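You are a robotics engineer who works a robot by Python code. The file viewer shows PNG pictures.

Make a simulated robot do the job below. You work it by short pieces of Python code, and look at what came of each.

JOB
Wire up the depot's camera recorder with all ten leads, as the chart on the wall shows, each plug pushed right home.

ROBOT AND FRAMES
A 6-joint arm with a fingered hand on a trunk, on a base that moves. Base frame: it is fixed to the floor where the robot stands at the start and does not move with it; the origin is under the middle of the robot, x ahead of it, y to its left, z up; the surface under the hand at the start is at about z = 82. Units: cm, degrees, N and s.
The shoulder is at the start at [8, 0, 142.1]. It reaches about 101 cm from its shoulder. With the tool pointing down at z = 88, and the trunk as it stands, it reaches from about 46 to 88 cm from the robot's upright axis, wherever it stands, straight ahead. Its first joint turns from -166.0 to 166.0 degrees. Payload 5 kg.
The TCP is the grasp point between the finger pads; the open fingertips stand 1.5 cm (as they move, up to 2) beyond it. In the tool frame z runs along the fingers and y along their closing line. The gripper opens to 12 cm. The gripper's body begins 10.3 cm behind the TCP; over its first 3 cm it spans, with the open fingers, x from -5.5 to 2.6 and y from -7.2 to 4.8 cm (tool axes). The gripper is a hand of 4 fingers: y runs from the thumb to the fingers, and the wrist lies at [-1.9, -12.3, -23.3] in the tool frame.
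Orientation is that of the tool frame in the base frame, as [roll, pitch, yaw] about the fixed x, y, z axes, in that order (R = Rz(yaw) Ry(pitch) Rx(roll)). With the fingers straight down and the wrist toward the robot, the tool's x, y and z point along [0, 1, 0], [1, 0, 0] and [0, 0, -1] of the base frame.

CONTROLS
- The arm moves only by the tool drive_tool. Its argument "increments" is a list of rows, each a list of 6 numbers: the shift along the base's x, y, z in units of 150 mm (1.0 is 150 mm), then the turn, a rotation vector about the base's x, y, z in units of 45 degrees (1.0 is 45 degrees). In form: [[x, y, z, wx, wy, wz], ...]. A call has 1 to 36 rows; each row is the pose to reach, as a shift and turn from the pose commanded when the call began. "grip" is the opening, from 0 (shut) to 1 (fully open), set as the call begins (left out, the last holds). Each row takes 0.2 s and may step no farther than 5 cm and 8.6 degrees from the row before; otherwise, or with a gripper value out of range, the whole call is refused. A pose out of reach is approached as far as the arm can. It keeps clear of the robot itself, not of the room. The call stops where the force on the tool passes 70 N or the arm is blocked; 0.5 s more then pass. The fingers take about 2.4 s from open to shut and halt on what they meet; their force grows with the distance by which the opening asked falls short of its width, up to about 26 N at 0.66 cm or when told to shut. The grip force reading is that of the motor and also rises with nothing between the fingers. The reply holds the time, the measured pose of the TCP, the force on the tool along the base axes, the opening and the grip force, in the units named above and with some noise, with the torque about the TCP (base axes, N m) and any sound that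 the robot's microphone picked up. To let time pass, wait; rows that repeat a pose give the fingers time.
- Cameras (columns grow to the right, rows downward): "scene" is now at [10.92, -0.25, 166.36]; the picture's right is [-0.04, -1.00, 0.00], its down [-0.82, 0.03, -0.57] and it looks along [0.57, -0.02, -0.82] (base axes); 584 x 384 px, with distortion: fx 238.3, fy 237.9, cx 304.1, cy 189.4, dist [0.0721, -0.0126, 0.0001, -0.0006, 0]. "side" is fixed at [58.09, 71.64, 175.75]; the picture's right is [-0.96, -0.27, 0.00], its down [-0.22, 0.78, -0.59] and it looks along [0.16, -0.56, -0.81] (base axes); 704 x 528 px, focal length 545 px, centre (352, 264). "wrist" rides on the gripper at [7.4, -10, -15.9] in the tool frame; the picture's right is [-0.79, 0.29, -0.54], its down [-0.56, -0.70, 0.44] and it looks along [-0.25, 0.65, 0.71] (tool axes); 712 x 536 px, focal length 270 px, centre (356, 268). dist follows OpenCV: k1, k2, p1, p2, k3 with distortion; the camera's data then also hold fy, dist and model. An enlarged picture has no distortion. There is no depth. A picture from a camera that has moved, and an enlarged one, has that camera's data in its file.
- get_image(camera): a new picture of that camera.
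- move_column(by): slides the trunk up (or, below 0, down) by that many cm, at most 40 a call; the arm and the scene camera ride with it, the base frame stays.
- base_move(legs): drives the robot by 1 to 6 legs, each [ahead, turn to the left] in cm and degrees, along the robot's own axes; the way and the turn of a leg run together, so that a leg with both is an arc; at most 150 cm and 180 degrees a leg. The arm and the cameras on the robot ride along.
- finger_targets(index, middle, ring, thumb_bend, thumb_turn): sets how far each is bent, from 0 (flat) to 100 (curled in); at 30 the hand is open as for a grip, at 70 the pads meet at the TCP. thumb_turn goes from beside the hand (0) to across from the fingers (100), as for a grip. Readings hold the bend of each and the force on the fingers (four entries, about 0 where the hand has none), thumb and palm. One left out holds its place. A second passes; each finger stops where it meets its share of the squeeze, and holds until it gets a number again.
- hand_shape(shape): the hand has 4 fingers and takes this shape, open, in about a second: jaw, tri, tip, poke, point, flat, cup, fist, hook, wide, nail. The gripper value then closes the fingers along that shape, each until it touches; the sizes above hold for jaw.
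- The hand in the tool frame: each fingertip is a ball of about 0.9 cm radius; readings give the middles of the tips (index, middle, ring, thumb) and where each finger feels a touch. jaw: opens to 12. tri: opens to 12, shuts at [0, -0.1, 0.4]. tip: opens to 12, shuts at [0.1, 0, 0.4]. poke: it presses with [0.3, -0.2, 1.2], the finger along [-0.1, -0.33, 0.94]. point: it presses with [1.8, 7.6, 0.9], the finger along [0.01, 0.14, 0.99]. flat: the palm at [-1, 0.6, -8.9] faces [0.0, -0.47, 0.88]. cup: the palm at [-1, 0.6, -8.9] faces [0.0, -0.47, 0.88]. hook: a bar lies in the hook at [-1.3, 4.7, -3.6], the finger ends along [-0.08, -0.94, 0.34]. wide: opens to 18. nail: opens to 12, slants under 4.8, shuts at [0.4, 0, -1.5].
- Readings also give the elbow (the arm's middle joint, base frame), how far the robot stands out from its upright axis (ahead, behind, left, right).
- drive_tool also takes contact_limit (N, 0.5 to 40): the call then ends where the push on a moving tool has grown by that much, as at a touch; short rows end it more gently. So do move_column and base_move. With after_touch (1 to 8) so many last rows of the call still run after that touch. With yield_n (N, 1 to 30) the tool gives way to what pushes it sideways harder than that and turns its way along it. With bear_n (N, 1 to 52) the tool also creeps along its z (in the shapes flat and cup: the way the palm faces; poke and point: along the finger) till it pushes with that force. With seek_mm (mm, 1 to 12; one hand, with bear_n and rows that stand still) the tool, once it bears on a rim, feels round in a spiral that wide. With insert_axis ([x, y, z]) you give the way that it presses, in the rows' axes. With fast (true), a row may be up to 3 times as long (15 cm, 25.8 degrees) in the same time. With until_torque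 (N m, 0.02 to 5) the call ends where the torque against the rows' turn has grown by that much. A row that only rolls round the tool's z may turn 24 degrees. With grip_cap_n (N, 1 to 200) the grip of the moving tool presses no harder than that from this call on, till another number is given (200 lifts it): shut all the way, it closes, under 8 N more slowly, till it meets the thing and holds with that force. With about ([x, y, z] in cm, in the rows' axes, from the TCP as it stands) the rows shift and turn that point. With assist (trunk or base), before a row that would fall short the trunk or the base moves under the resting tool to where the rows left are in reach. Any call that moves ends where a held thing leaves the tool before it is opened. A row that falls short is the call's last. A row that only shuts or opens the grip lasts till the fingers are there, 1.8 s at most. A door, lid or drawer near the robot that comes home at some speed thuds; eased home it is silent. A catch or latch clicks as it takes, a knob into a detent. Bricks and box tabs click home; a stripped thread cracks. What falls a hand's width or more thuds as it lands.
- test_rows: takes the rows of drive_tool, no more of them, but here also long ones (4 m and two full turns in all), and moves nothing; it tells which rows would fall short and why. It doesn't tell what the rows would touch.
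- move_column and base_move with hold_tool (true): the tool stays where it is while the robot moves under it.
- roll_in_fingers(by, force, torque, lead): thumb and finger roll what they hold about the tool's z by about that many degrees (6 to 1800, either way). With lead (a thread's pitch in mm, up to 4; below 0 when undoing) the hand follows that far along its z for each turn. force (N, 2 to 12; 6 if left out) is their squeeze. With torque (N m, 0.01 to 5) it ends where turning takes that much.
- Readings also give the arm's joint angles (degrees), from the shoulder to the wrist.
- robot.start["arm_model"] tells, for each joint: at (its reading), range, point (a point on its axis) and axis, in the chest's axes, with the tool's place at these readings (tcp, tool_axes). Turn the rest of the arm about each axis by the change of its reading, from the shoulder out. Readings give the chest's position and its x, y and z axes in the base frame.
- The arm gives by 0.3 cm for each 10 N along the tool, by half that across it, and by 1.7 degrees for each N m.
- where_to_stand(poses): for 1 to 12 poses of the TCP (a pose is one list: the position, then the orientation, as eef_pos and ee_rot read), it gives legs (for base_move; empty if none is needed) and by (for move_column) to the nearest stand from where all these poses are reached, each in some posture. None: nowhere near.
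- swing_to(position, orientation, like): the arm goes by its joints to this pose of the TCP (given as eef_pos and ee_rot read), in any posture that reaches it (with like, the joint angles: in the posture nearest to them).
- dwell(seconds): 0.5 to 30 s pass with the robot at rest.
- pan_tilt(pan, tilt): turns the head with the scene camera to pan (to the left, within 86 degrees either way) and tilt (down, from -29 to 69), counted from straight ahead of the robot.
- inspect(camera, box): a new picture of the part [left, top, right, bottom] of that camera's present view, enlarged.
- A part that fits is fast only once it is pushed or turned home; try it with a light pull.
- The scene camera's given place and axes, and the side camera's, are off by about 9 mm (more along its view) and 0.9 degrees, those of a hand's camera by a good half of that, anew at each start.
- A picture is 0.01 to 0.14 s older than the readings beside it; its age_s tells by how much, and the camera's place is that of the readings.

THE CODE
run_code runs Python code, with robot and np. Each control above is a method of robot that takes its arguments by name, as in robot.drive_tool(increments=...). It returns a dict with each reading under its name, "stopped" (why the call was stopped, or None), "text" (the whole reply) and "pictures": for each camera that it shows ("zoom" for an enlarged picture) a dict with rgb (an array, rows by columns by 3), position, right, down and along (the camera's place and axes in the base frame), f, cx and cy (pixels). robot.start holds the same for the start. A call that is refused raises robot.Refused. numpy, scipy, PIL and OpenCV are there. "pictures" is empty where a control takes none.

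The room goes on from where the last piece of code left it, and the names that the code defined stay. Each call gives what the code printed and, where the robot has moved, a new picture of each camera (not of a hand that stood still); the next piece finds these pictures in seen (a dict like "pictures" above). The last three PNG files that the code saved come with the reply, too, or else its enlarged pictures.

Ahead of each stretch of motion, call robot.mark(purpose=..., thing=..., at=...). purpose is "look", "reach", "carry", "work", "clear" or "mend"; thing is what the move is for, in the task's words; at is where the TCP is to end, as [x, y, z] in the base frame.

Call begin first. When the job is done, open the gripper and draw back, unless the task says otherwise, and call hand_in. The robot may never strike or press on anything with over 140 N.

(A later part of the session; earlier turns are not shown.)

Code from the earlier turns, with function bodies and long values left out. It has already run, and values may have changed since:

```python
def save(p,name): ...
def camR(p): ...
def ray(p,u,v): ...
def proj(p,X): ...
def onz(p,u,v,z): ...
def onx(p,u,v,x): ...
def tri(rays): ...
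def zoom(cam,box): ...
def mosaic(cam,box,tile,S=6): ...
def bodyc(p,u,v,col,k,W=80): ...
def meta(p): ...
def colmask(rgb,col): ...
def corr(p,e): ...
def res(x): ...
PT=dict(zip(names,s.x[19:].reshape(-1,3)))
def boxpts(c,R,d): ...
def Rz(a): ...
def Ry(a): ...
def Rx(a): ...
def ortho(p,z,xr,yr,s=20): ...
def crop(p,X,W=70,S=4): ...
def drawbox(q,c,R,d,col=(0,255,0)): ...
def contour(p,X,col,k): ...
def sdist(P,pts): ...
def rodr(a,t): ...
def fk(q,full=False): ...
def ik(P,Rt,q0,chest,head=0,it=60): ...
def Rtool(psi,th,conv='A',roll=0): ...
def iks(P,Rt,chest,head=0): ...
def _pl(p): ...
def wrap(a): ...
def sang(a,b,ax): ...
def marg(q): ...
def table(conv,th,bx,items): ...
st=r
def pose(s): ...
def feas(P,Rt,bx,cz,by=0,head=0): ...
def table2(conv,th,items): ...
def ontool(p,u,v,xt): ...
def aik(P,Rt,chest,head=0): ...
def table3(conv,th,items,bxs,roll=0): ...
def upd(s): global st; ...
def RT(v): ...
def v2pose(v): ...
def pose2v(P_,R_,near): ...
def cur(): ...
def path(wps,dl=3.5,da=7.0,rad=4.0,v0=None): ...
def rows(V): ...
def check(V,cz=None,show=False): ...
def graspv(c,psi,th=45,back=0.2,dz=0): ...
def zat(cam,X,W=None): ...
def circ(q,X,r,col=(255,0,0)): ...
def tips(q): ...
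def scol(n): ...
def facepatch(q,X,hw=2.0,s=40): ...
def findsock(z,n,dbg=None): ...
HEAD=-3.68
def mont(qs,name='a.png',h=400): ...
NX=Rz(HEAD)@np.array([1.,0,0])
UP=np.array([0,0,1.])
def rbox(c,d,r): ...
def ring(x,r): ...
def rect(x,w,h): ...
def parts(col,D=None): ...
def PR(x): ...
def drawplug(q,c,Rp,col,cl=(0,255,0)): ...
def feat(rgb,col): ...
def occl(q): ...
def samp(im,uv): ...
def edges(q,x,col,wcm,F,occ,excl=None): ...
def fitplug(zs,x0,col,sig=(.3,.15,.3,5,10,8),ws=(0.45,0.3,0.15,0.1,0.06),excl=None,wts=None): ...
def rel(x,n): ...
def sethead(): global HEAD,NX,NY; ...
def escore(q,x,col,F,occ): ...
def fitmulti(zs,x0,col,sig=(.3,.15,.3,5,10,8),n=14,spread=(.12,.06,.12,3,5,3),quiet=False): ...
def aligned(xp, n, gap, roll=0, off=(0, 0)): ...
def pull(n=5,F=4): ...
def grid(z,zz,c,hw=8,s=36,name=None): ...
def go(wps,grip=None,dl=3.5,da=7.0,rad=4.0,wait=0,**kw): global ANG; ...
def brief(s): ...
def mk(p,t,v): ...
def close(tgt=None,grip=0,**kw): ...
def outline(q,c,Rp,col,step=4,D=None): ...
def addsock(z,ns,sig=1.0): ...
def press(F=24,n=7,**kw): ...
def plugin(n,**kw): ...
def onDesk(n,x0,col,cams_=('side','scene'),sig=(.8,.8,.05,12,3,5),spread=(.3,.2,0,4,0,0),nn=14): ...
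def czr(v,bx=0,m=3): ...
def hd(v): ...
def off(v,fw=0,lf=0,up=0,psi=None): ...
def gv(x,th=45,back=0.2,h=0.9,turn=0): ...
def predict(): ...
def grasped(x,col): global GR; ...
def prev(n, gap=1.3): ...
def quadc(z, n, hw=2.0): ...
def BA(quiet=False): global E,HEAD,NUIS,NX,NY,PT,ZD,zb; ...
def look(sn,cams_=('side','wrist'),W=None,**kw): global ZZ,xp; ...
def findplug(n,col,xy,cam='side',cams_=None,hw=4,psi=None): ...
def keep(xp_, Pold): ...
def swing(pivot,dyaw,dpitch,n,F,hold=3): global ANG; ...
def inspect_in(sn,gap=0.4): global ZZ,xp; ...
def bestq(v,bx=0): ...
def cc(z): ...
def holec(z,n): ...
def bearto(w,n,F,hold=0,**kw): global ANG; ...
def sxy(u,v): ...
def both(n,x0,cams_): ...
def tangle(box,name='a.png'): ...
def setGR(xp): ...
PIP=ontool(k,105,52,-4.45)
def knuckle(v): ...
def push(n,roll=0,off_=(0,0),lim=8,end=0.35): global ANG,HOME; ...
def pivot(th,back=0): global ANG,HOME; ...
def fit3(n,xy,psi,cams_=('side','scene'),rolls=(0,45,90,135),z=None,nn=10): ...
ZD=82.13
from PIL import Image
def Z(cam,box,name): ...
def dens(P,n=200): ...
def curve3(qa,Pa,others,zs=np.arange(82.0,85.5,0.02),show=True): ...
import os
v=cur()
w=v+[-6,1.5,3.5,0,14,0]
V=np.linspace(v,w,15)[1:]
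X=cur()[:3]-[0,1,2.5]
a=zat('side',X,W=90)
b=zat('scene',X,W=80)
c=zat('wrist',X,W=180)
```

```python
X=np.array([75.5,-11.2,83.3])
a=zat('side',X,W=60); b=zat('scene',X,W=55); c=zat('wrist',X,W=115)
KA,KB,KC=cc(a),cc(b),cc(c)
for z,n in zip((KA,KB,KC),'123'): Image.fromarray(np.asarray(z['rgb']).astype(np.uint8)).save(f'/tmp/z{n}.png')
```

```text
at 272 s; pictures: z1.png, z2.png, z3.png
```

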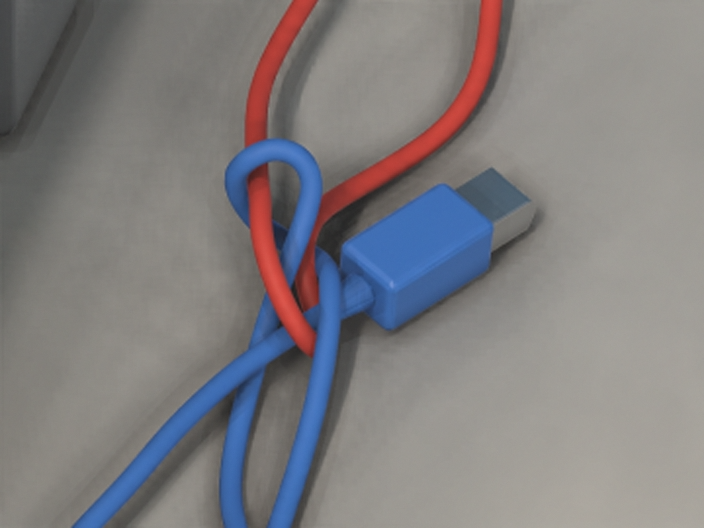

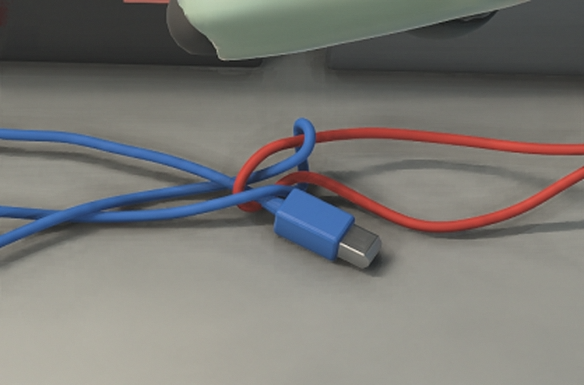

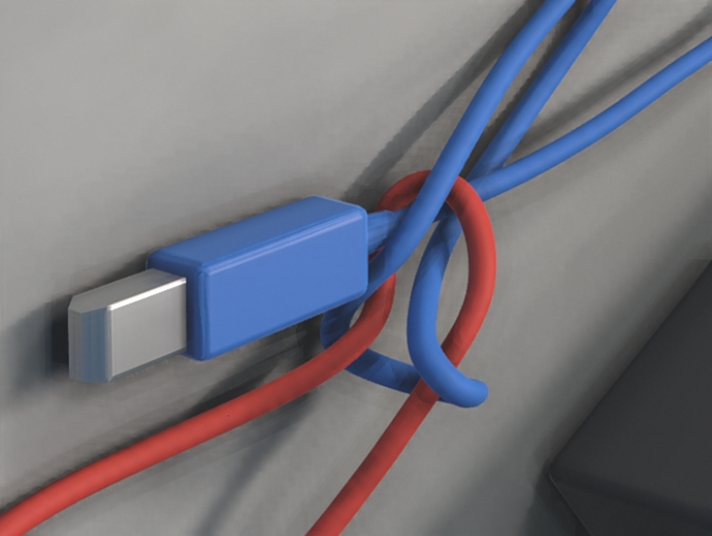

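```python
X=np.array([75,3,83.3])
a=zat('side',X,W=190); b=zat('scene',X,W=130); c=zat('wrist',X,W=260)
KA,KB,KC=cc(a),cc(b),cc(c)
for z,n in zip((KA,KB,KC),'123'): Image.fromarray(np.asarray(z['rgb']).astype(np.uint8)).resize((z['rgb'].shape[1]*3//2,z['rgb'].shape[0]*3//2),Image.LANCZOS).save(f'/tmp/z{n}.png')
```

```text
at 272 s; pictures: z1.png, z2.png, z3.png
```

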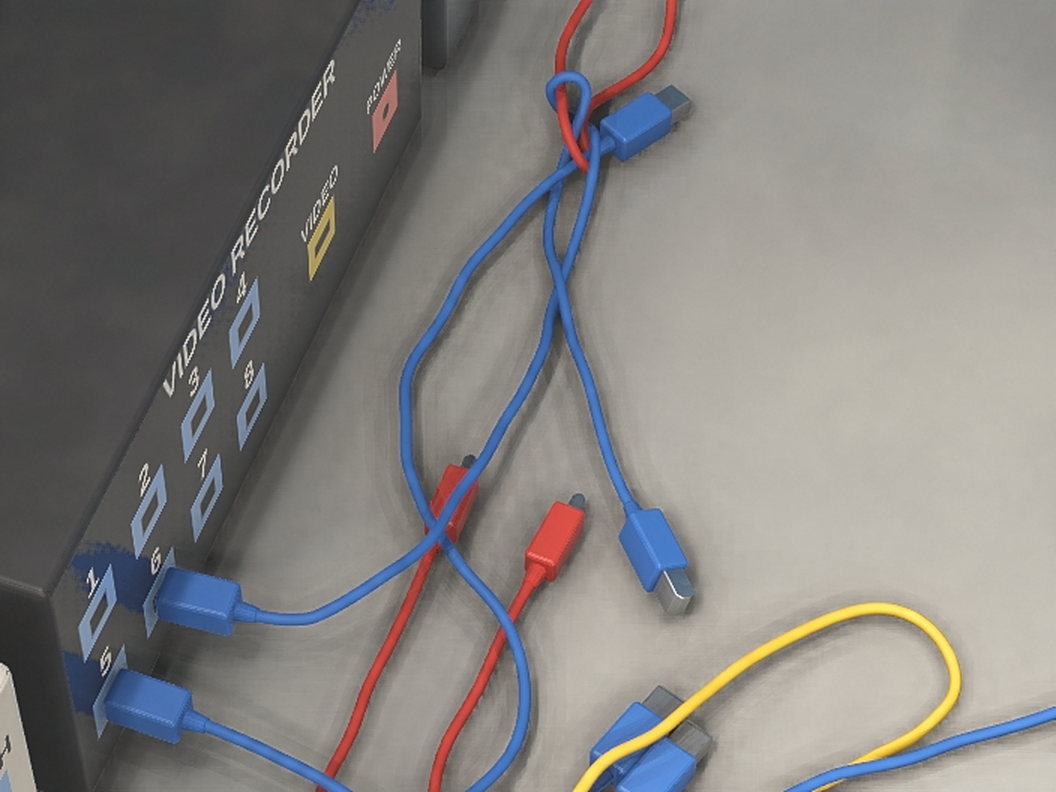

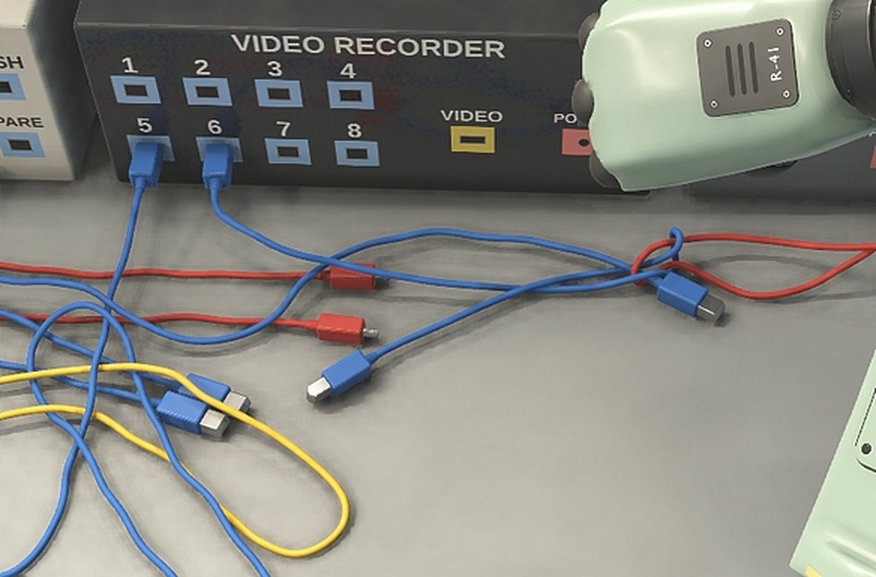

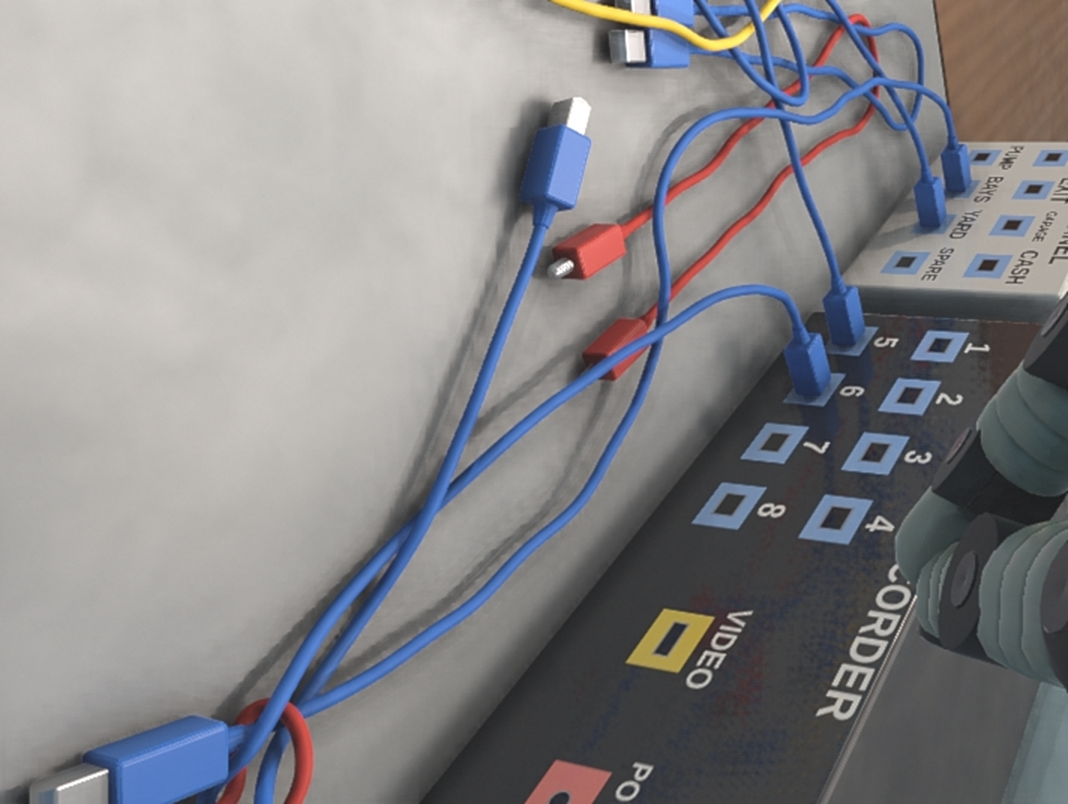

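```python
p=onz(KA,650/1.5,550/1.5,ZD+0.9); print(p)
x,out=fit3('P2',p[:2],118,rolls=(0,90)); mont(out,h=400); print(PIP)
g=gv(x,th=-28,back=0.3,h=0.95); print(g,czr(g),czr(g+[0,0,4,0,0,0]))
for r in (15,-15):
    e=np.r_[78.5,7.2,84.3,-97,-28,r]; P_,R_=v2pose(e); print(r,czr(e),(P_+R_@np.array([-3,4.8,-10.3])).round(1),(P_+R_@PIP).round(1))
```

```text
[68.816  8.481 83.03 ]
P2 0 [ 68.75   8.39  83.01 126.43  -1.07 -26.71] 179.0
P2 90 [ 68.74   8.41  82.99 126.83  -0.47  71.26] 176.0
[-4.45   1.629 -3.734]
[ 68.933   8.149  83.08  -53.571 -28.      0.   ] (124, 148) (123, 152)
15 (130, 154) [80.1 -0.8 93.3] [78.9  1.1 86.2]
-15 (120, 148) [84.2 -1.3 90.8] [79.7  1.  85.4]
at 272 s; pictures: a.png
```

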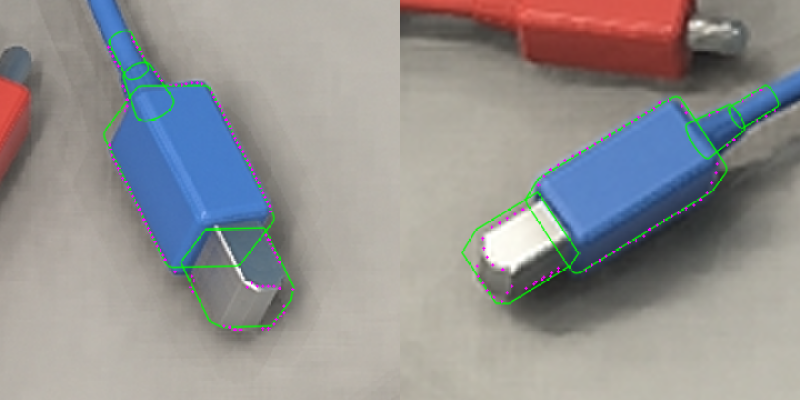

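```python
g=gv(x,th=-28,back=0.3,h=1.0); mk('mend','free plug of the hitched blue lead',g)
go([g+[0,-1,6,0,0,0],g+[0,0,1.5,0,0,0]],grip=0.21)
go([g],contact_limit=3)
close()
X=cur()[:3]; mont([cc(zat('side',X,W=60)),cc(zat('wrist',X,W=120))],h=400)
```

```text
rows 17 margin 5.6 elbow z 101 max dq 6.0 end [  9.  33.  70.  44. -90. -31.]
t 276.2 v [ 68.92   8.15  84.55 -53.74 -27.9    0.27] F [0.2, 0.2, -0.3] w 2.45 gf 0.0 cz 132.98 stop  []
rows 1 margin 26.5 elbow z 101 max dq 0 end [  9.  33.  67.  44. -89. -32.]
t 277.1 v [ 68.99   8.2   83.22 -53.75 -28.2   -0.09] F [-0.7, -0.2, 1.4] w 2.46 gf 0.0 cz 132.98 stop  []
t 278.6 v [ 68.94   8.18  83.16 -53.7  -28.1   -0.  ] F [0.2, 1.3, 2.0] w 1.01 gf 11.5 cz 132.98 stop  ['mean force: [-0.29, -0.56, 1.34]']
[12.1, 0.1, 0.1, 0.1, 13.9, 0.1] [0.18, 1.28, 0.55] [0.09, -1.37, 0.34]
at 279 s; pictures: scene, wrist, side, a.png
```

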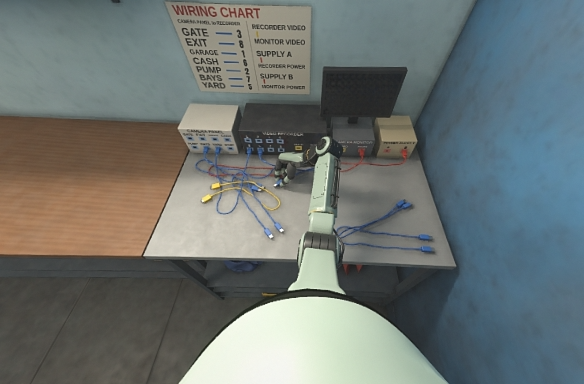

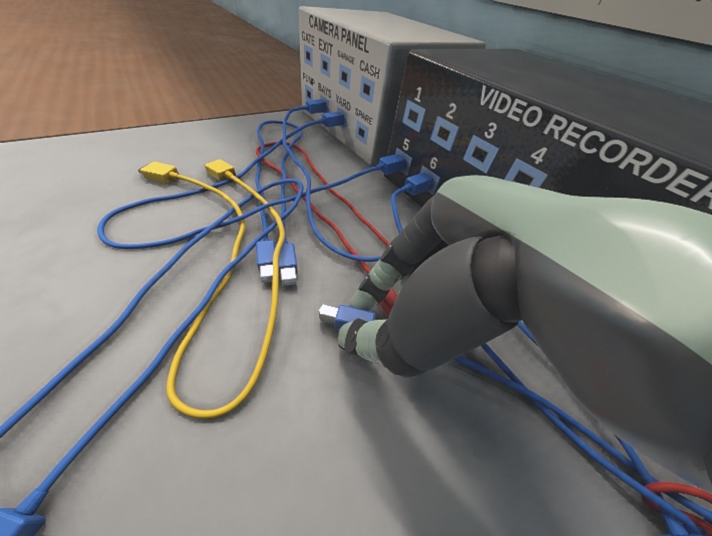

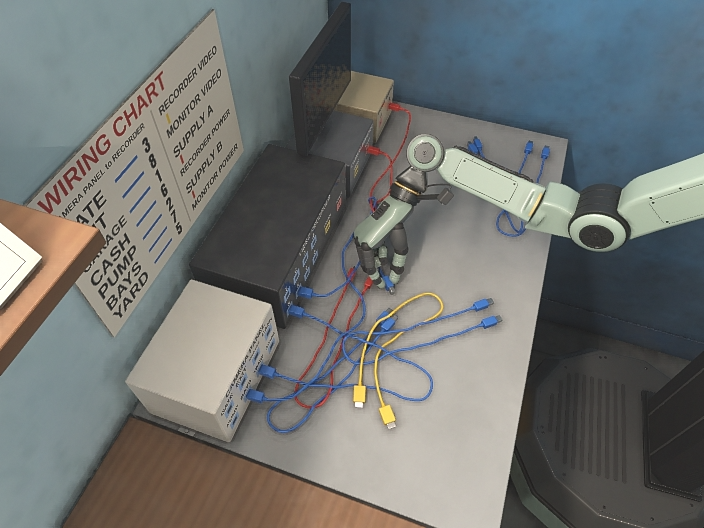

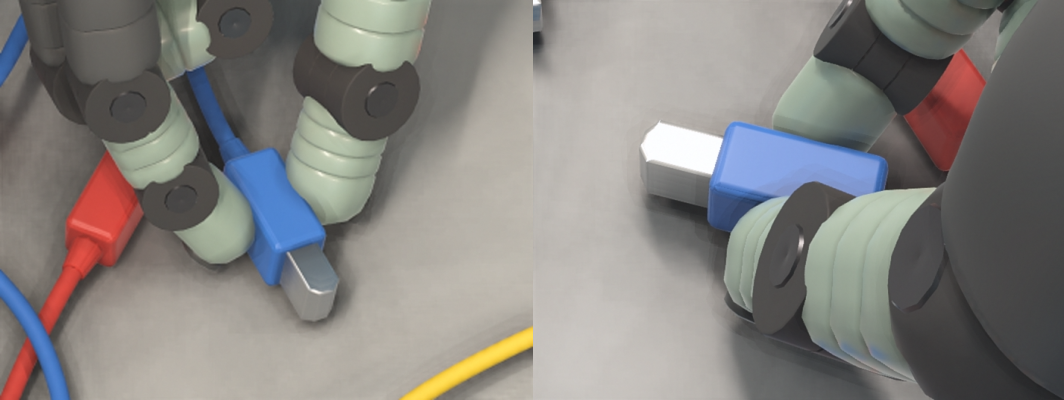

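```python
v=cur(); e=np.r_[79.0,6.8,84.4,-100,-28,12]; mk('mend','lay the free blue plug beyond the strand from socket 6',e)
go([v+[0.5,-0.5,4.5,-5,0,0],e+[-1,-0.5,3.8,5,0,-2],e],wait=1,rad=3)
upd(robot.drive_tool(increments=[[0]*6],grip=0.19)); brief(st)
X=np.array([76,1,83.3]); mont([cc(zat('side',X,W=150)),cc(zat('scene',X,W=110))],h=600)
```

```text
rows 11 margin 25.4 elbow z 97 max dq 6.0 end [  3.  22.  82.  21. -52.   9.]
t 281.3 v [ 79.02   6.78  84.39 -99.96 -28.05  11.87] F [-0.2, 0.6, 0.9] w 0.85 gf 11.7 cz 132.98 stop  []
t 282.7 v [ 79.04   6.73  84.56 -99.91 -28.04  11.79] F [2.0, 0.1, 2.8] w 2.59 gf 0.1 cz 132.98 stop  ['mean force: [0.85, 0.01, 1.36]']
at 283 s; pictures: scene, wrist, side, a.png
```

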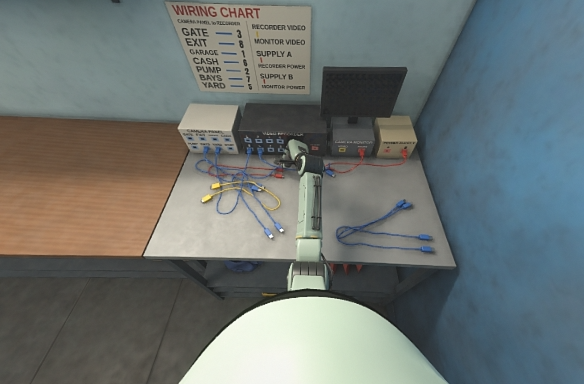

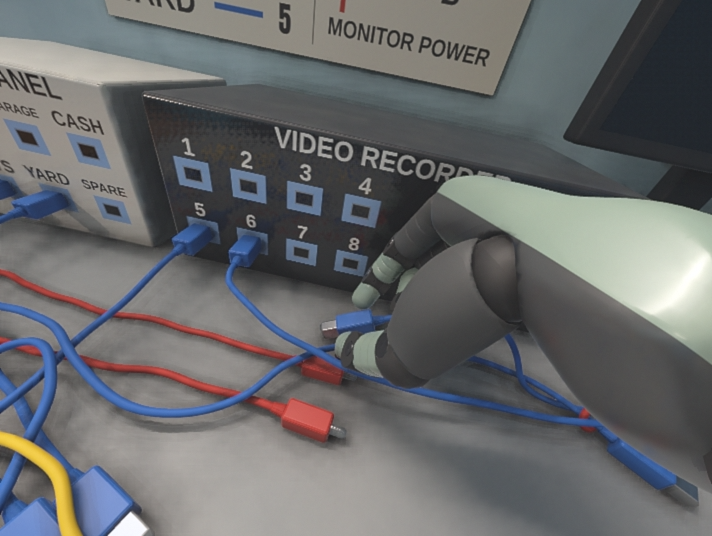

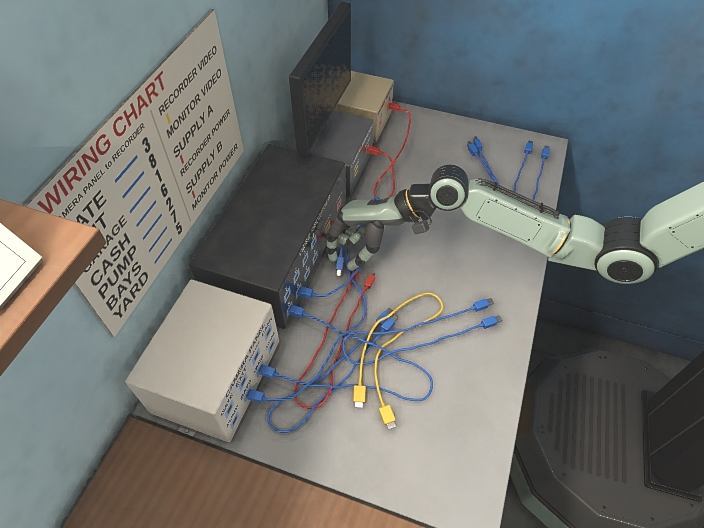

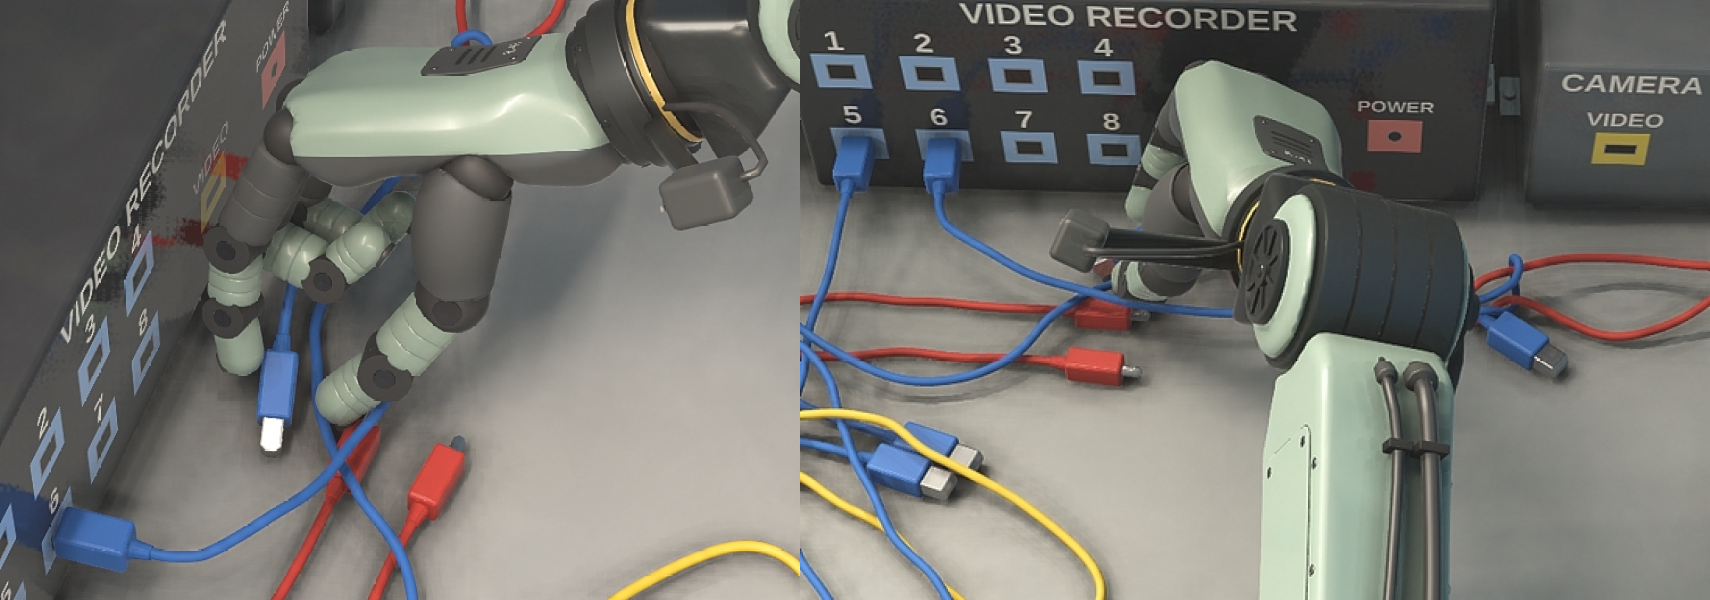

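```python
def sockgrip(n,th=48,back=0.3,h=0.1,roll=0): return np.r_[PT[n]-(1.4+back)*NX+h*UP,HEAD,th,roll]
g=sockgrip('6'); print(czr(g),knuckle(g))
v=cur(); mk('mend','plug in recorder 6, to unwind its cord',g)
go([v+[-2,0,4,5,5,-5],np.r_[75,12,91,-40,25,0],off(g,-2.5,0,3.0),g],grip=0.18,rad=3)
X=PT['6']-1.5*NX; mont([cc(zat('side',X,W=70)),cc(zat('wrist',X,W=120))],h=400)
```

```text
(125, 150) 1.0799045594940535
rows 21 margin 34.6 elbow z 97 max dq 11.0 end [  -6.   31.   70.   37.  -56. -106.]
t 287.3 v [83.18 16.81 85.6  -3.3  48.   -0.  ] F [-1.0, -0.5, 0.0] w 2.04 gf 0.2 cz 132.98 stop  []
at 287 s; pictures: scene, wrist, side, a.png
```

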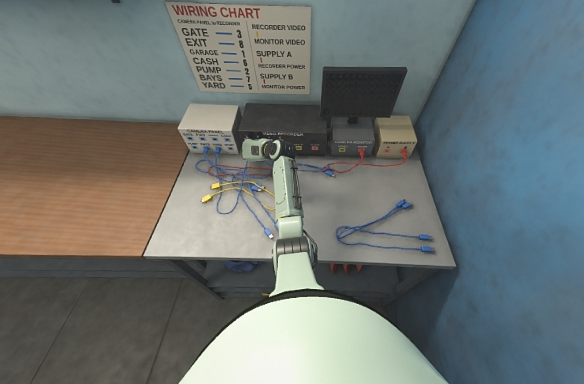

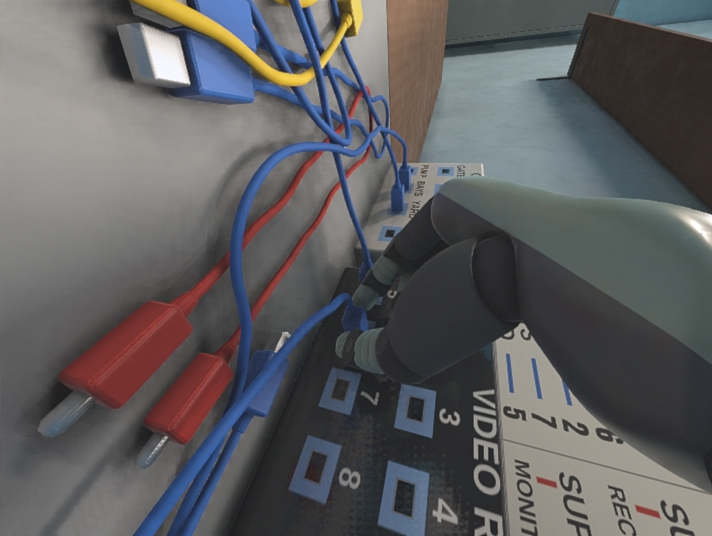

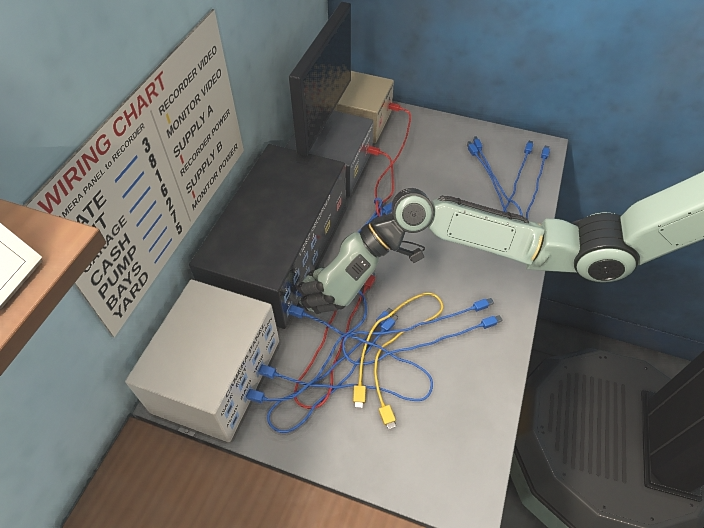

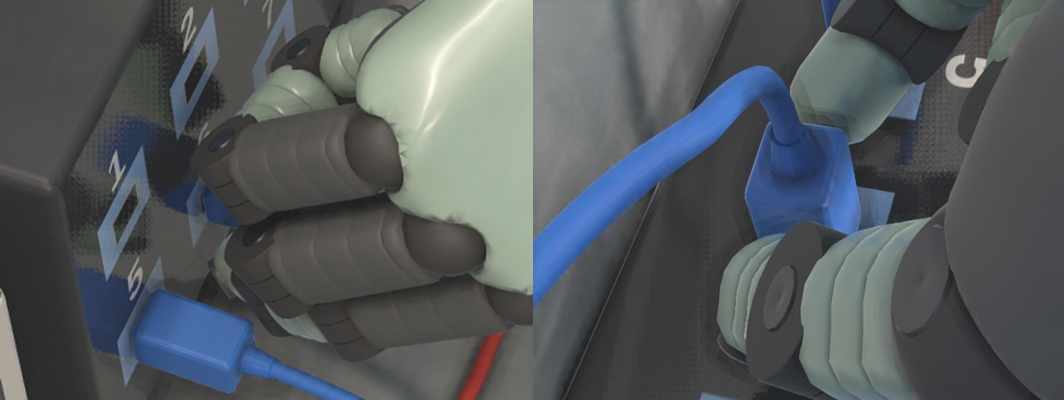

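```python
close()
if st['grip_force']<20: upd(robot.drive_tool(increments=[[0]*6]*2,grip=0)); brief(st)
x0=np.r_[PT['6']-1.4*NX,HEAD,0,0]
v=cur(); P_,R_=pose(st); GR=dict(th=48,a=R_.T@NX,back=0.3,h=0.1,col='b'); setGR(x0)
w=v.copy(); w[:3]-=2.6*NX; mk('mend','draw the plug out of 6',w)
upd(robot.drive_tool(increments=rows(np.linspace(v,w,7)[1:]),contact_limit=35)); brief(st); print(st['fingertips'],st['finger forces'])
X=cur()[:3]; mont([cc(zat('side',X,W=70)),cc(zat('wrist',X,W=120))],h=400)
```

```text
t 288.7 v [83.18 16.8  85.67 -3.4  48.   -0.  ] F [-0.1, -0.4, -0.4] w 1.09 gf 25.7 cz 132.98 stop  ['mean force: [-0.03, -0.27, 0.19]']
[24.4, 0.0, 0.1, 0.0, 25.6, 0.0] [0.2, 1.28, 0.42] [0.02, -1.51, 0.27]
in hand [ 0.45  0.18 -0.13] theta_eff 48.0
t 290.3 v [80.62 17.04 85.64 -3.4  48.   -0.  ] F [-0.2, 0.9, 0.6] w 1.0 gf 25.7 cz 132.98 stop  ['heard: pop']
[[0.2, 1.28, 0.42], [-1.13, -0.32, -6.89], [-3.32, -0.48, -7.77], [-0.08, -1.38, 0.23]] [24.7, 0.1, 0.0, 0.0, 24.7, 0.1]
at 290 s; pictures: scene, wrist, side, a.png
```

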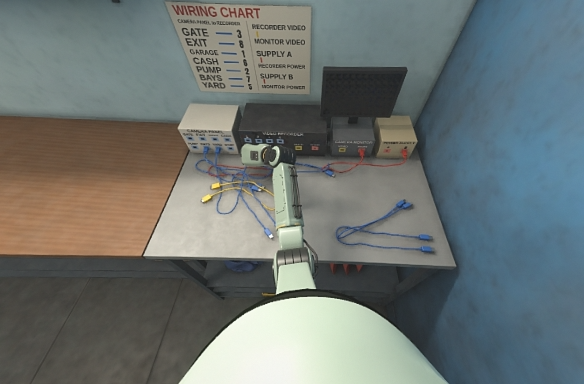

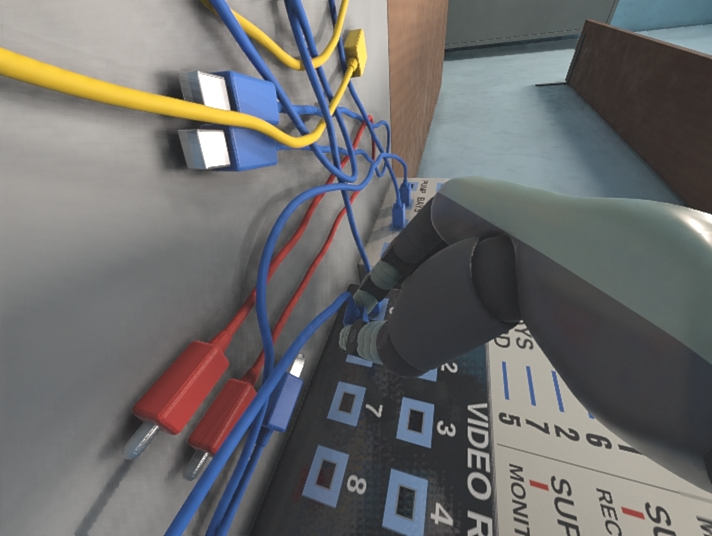

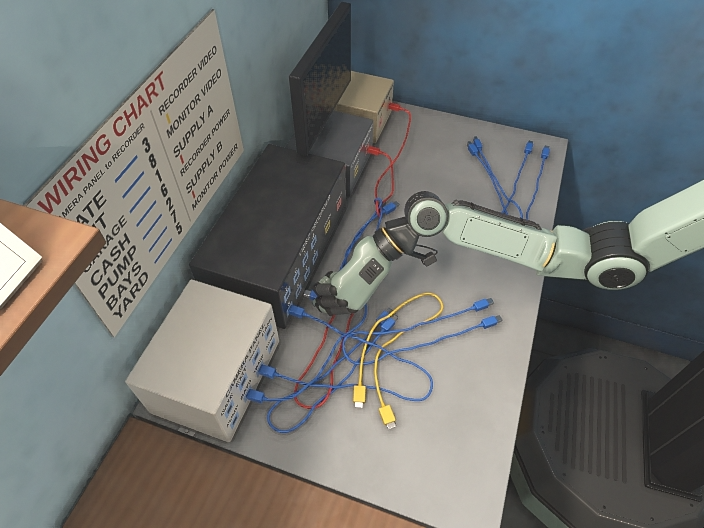

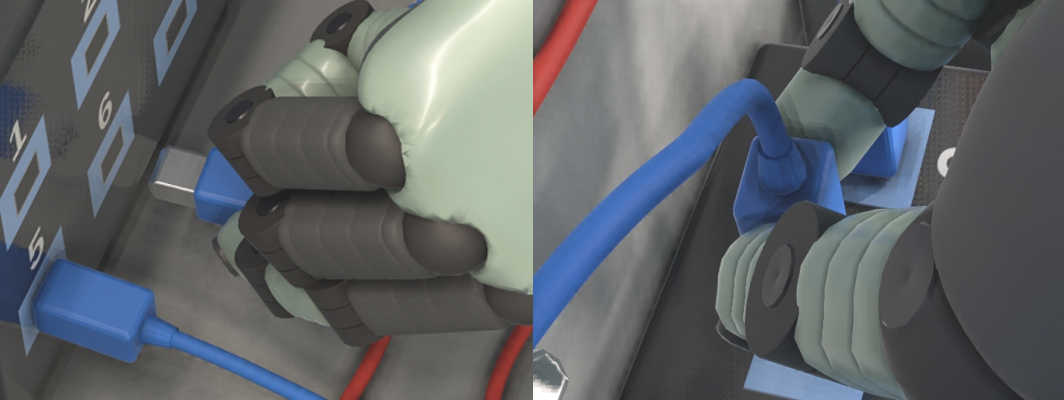

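```python
v=cur()
W=[v+[-3,-1.5,4,0,0,0],np.r_[64,5,96,-10,48,0],np.r_[57,-11,98,-45,48,0],np.r_[60,-26,96,-85,48,0]]
for w in W: print(czr(w))
mk('mend','swing the blue cord off the toggled plug',W[-1])
go(W,dl=2.6,rad=7)
X=np.array([73,-14,83.3]); mont([cc(zat('side',X,W=110)),cc(zat('scene',X,W=90)),cc(zat('wrist',X,W=200))],h=440)
```

```text
(128, 156)
(128, 156)
(124, 156)
(129, 156)
rows 24 margin 11.2 elbow z 92 max dq 6.0 end [ 16.  11. 120. -21. -77. -43.]
t 295.5 v [ 59.91 -25.86  95.87 -84.87  48.    -0.07] F [-0.1, 0.3, 0.2] w 0.99 gf 25.8 cz 132.98 stop  []
at 295 s; pictures: scene, wrist, side, a.png
```

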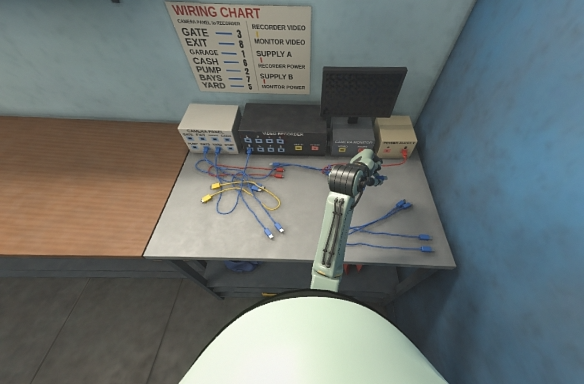

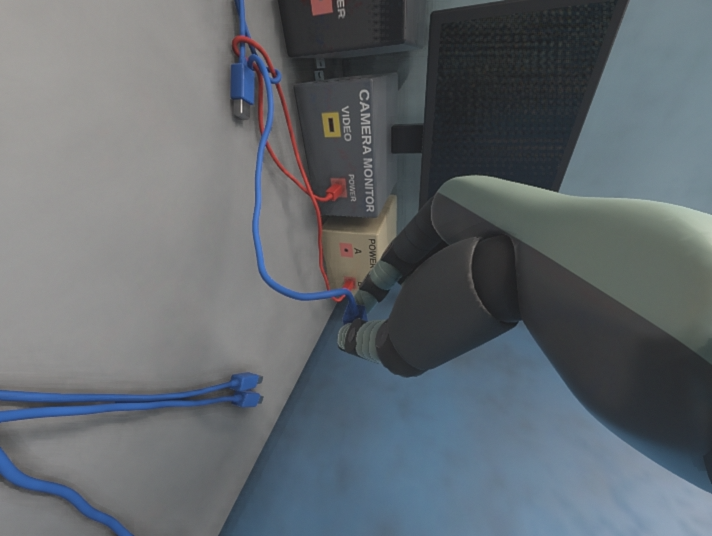

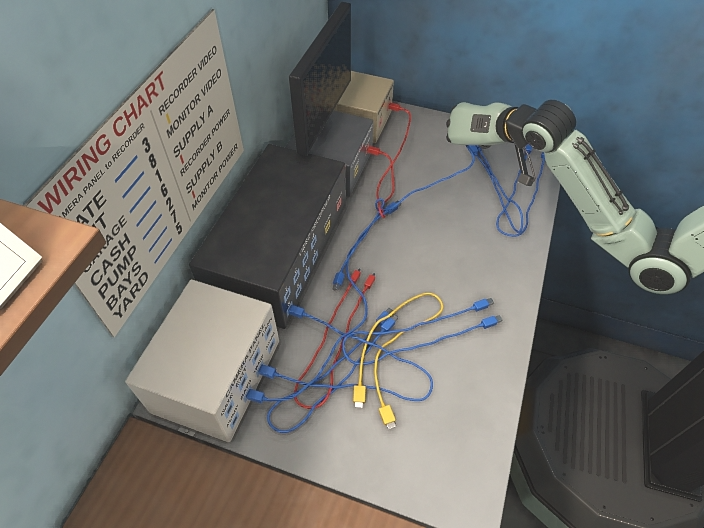

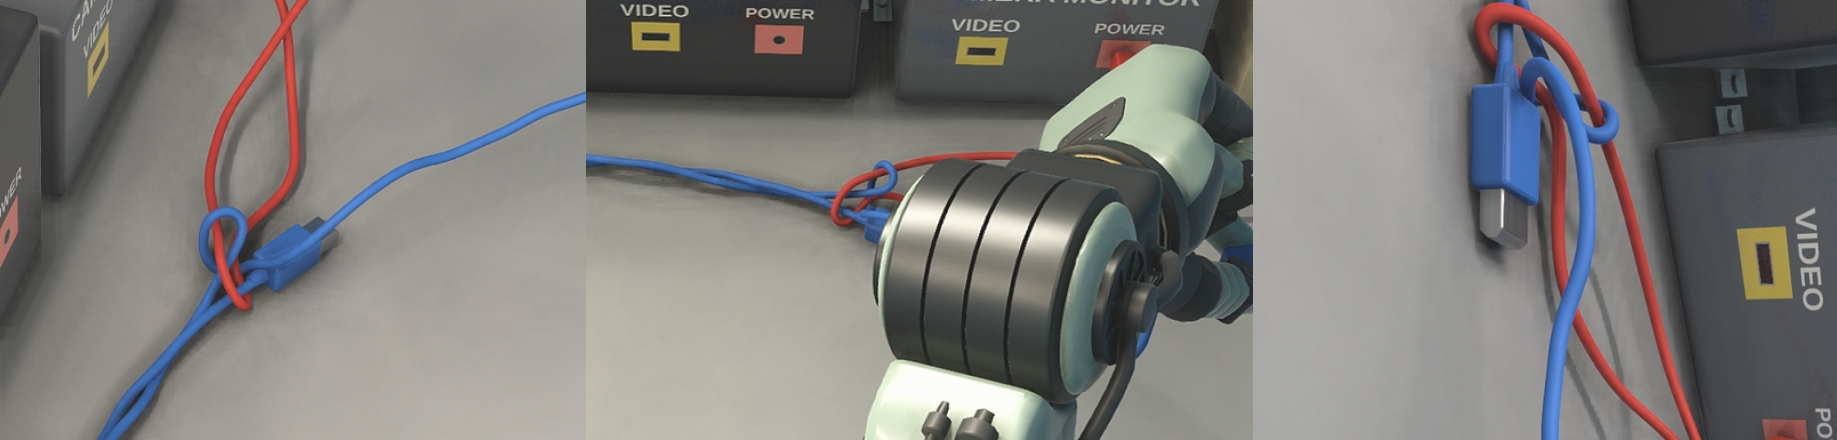

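```python
X=np.array([76,-21,84])
a=zat('side',X,W=130); b=zat('scene',X,W=100); c=zat('wrist',X,W=330)
KA,KB,KC=cc(a),cc(b),cc(c)
for z,n in zip((KA,KB,KC),'123'): Image.fromarray(np.asarray(z['rgb']).astype(np.uint8)).save(f'/tmp/z{n}.png')
```

```text
at 295 s; pictures: z1.png, z2.png, z3.png
```

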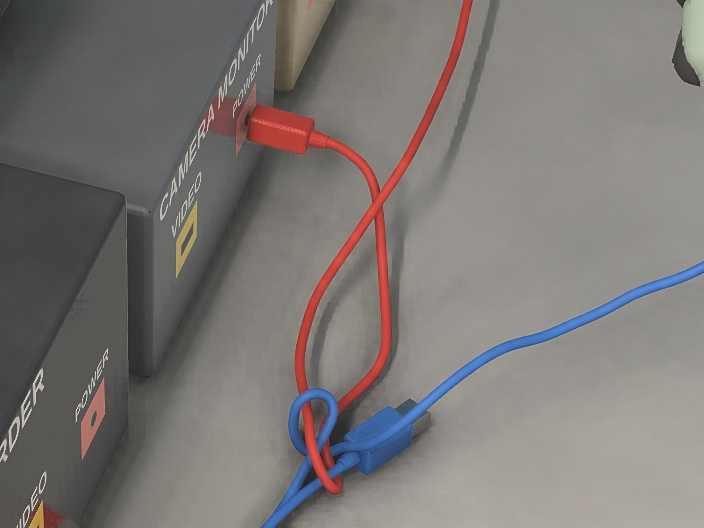

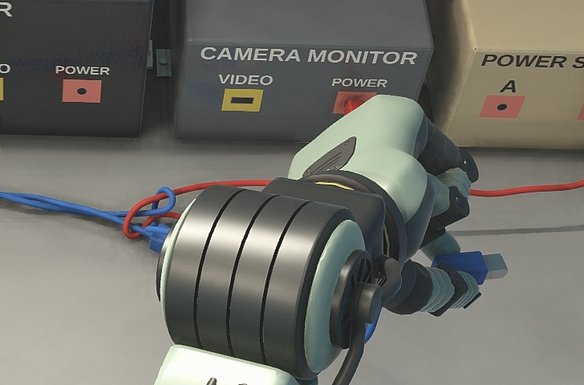

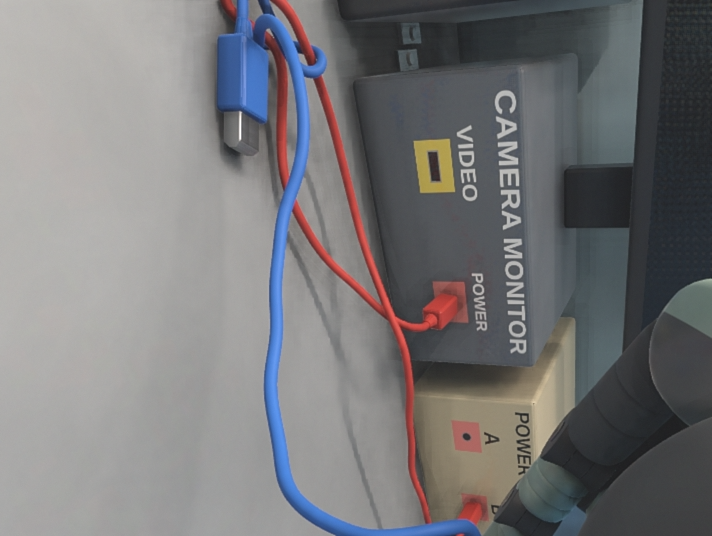

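```python
zs=np.arange(82.2,88,0.02)
print('U'); U3=curve3(KA,[(467,0),(448,70),(415,145),(380,200),(345,248),(315,298),(301,350),(305,400),(313,450)],[(KC,[(428,525),(412,465),(411,410),(405,355),(388,310),(365,250),(345,170),(325,100),(305,45),(280,0)])],zs=zs)
print('L'); L3=curve3(KA,[(328,141),(355,158),(374,185),(380,220),(383,270),(386,330),(380,368),(358,395),(335,418)],[(KC,[(428,322),(410,328),(385,315),(350,288),(315,245),(292,200),(283,150),(283,80),(270,40),(240,15)])],zs=zs)
```

```text
U
(467, 0) [ 74.71 -37.87  85.38] h 3.25 err 0.03
(448, 70) [ 74.45 -32.54  85.66] h 3.53 err 0.03
(415, 145) [ 74.6  -26.18  86.66] h 4.53 err 0.02
(380, 200) [ 75.44 -23.3   85.78] h 3.65 err 0.03
(345, 248) [ 76.42 -21.11  84.68] h 2.55 err 0.01
(315, 298) [ 77.05 -18.34  84.12] h 1.99 err 0.01
(301, 350) [ 76.86 -15.12  84.18] h 2.05 err 0.02
(305, 400) [ 75.94 -12.15  84.4 ] h 2.27 err 0.01
(313, 450) [74.97 -9.7  84.2 ] h 2.07 err 0.01
L
(328, 141) [ 78.31 -25.25  86.78] h 4.65 err 0.27
(355, 158) [ 76.97 -24.82  86.5 ] h 4.37 err 0.02
(374, 185) [ 75.9  -24.06  85.86] h 3.73 err 0.01
(380, 220) [ 75.3 -22.9  85. ] h 2.87 err 0.03
(383, 270) [ 74.67 -21.11  83.82] h 1.69 err 0.02
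(386, 330) [ 73.83 -18.33  83.08] h 0.95 err 0.02
(380, 368) [ 73.57 -16.17  82.96] h 0.83 err 0.01
(358, 395) [ 74.09 -14.22  83.12] h 0.99 err 0.00
(335, 418) [ 74.64 -12.33  83.5 ] h 1.37 err 0.01
at 295 s; pictures: none, as the robot has not moved
```

```python
W=[np.r_[64,-32,90,-45,48,0],np.r_[68,-27,85,5,49,0],np.r_[71.0,-25.3,83.3,12,50,0]]
for w in W+[np.r_[77.3,-23.5,83.15,14,50,0],np.r_[78.4,-20.3,83.1,15,50,0],np.r_[78.7,-20,83.1,15,30,0]]: print(czr(w))
mk('mend','pass the blue plug under the red lead',W[-1])
go(W,dl=2.6,rad=4)
X=np.array([74,-21,84]); mont([cc(zat('side',X,W=130)),cc(zat('scene',X,W=100)),cc(zat('wrist',X,W=330))],h=440); print(predict())
```

```text
(125, 156)
(124, 144)
(121, 138)
(115, 130)
(116, 131)
(106, 123)
rows 17 margin 14.0 elbow z 94 max dq 10.0 end [  40.   41.   47.   59.  -94. -158.]
t 299.4 v [ 71.17 -25.52  83.42  11.98  50.5    0.06] F [-0.2, -0.6, 0.5] w 0.99 gf 26.3 cz 132.98 stop  []
[ 71.636 -25.532  83.295  11.603   2.508  -4.187]
at 300 s; pictures: scene, wrist, side, a.png
```

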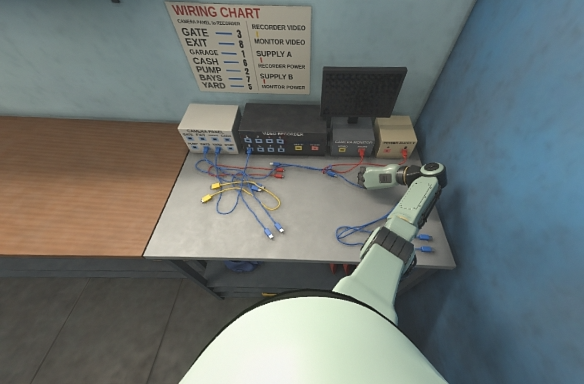

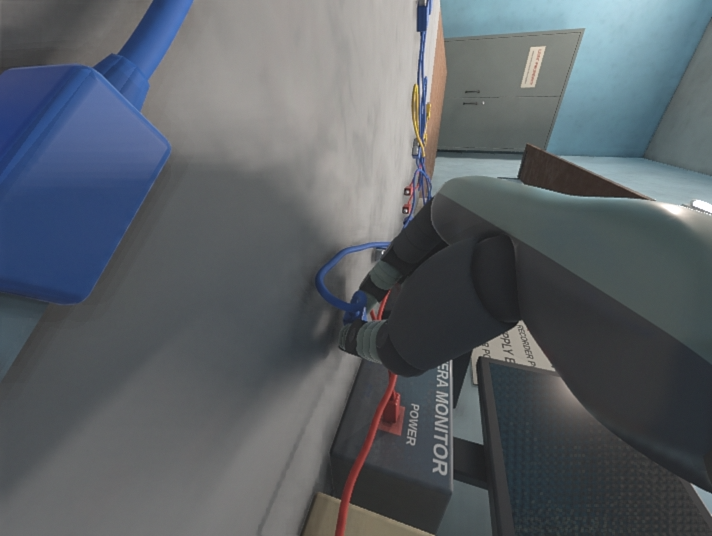

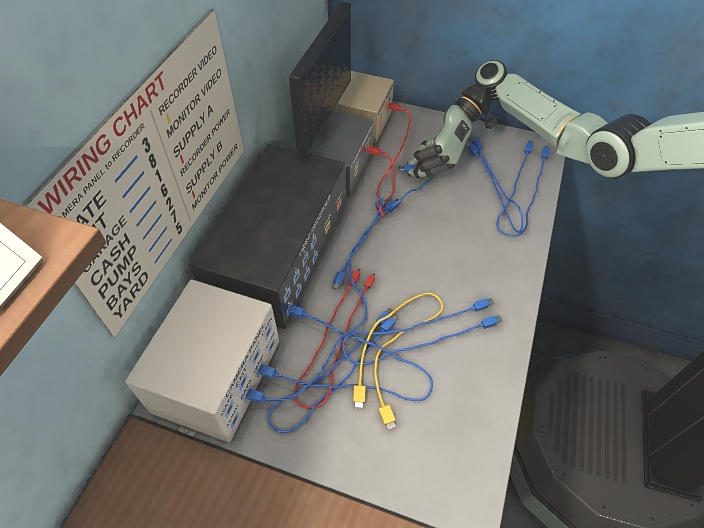

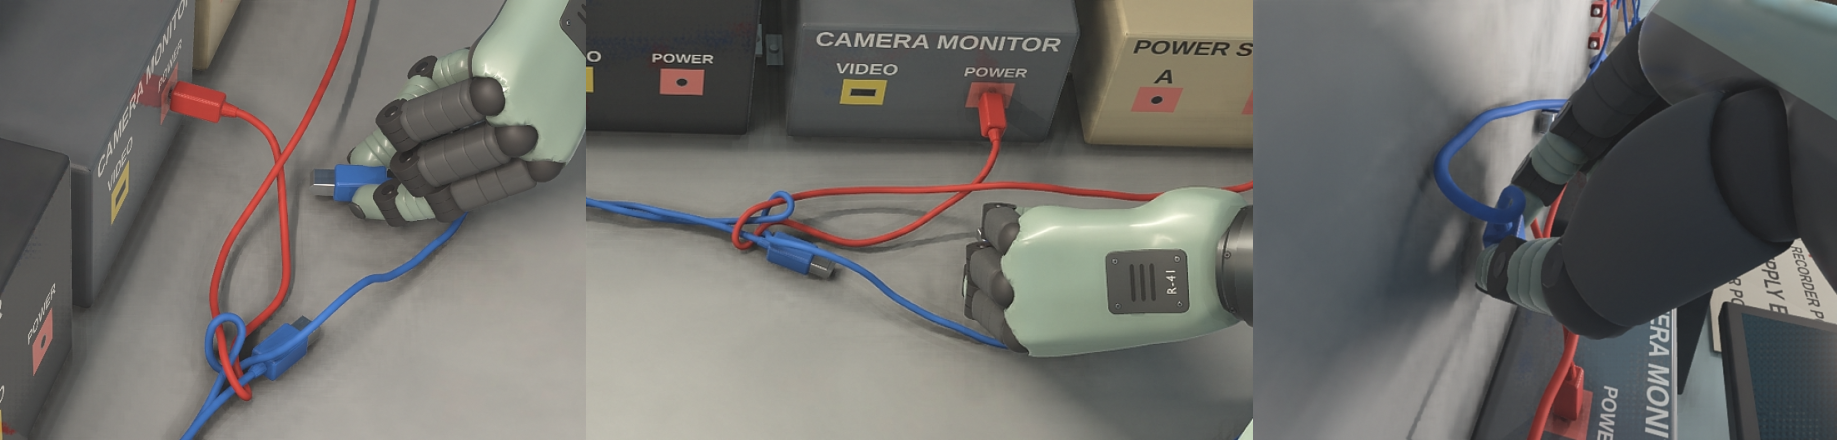

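```python
W=[np.r_[77.2,-23.4,83.2,14,50,0],np.r_[78.3,-20.6,83.15,17,50,0]]
mk('mend','pass the blue plug under the red lead',W[-1])
upd(robot.move_column(by=-10.5,hold_tool=True)); brief(st)
go(W,dl=1.2,rad=2,contact_limit=5)
X=np.array([76,-20,84]); mont([cc(zat('side',X,W=110)),cc(zat('scene',X,W=90)),cc(zat('wrist',X,W=300))],h=440); print(predict())
```

```text
t 301.9 v [ 71.07 -25.63  83.42  11.88  50.3    0.06] F [-1.1, 0.6, 0.1] w 0.99 gf 25.9 cz 122.65 stop  []
rows 10 margin 12.6 elbow z 95 max dq 3.0 end [  33.   52.   43.   59.  -96. -151.]
t 306.1 v [ 78.36 -20.58  83.11  16.93  49.7    0.19] F [-1.4, -3.0, 0.5] w 0.9 gf 25.7 cz 122.65 stop  []
[ 78.833 -20.557  82.974  16.551   1.708  -4.061]
at 306 s; pictures: scene, wrist, side, a.png
```

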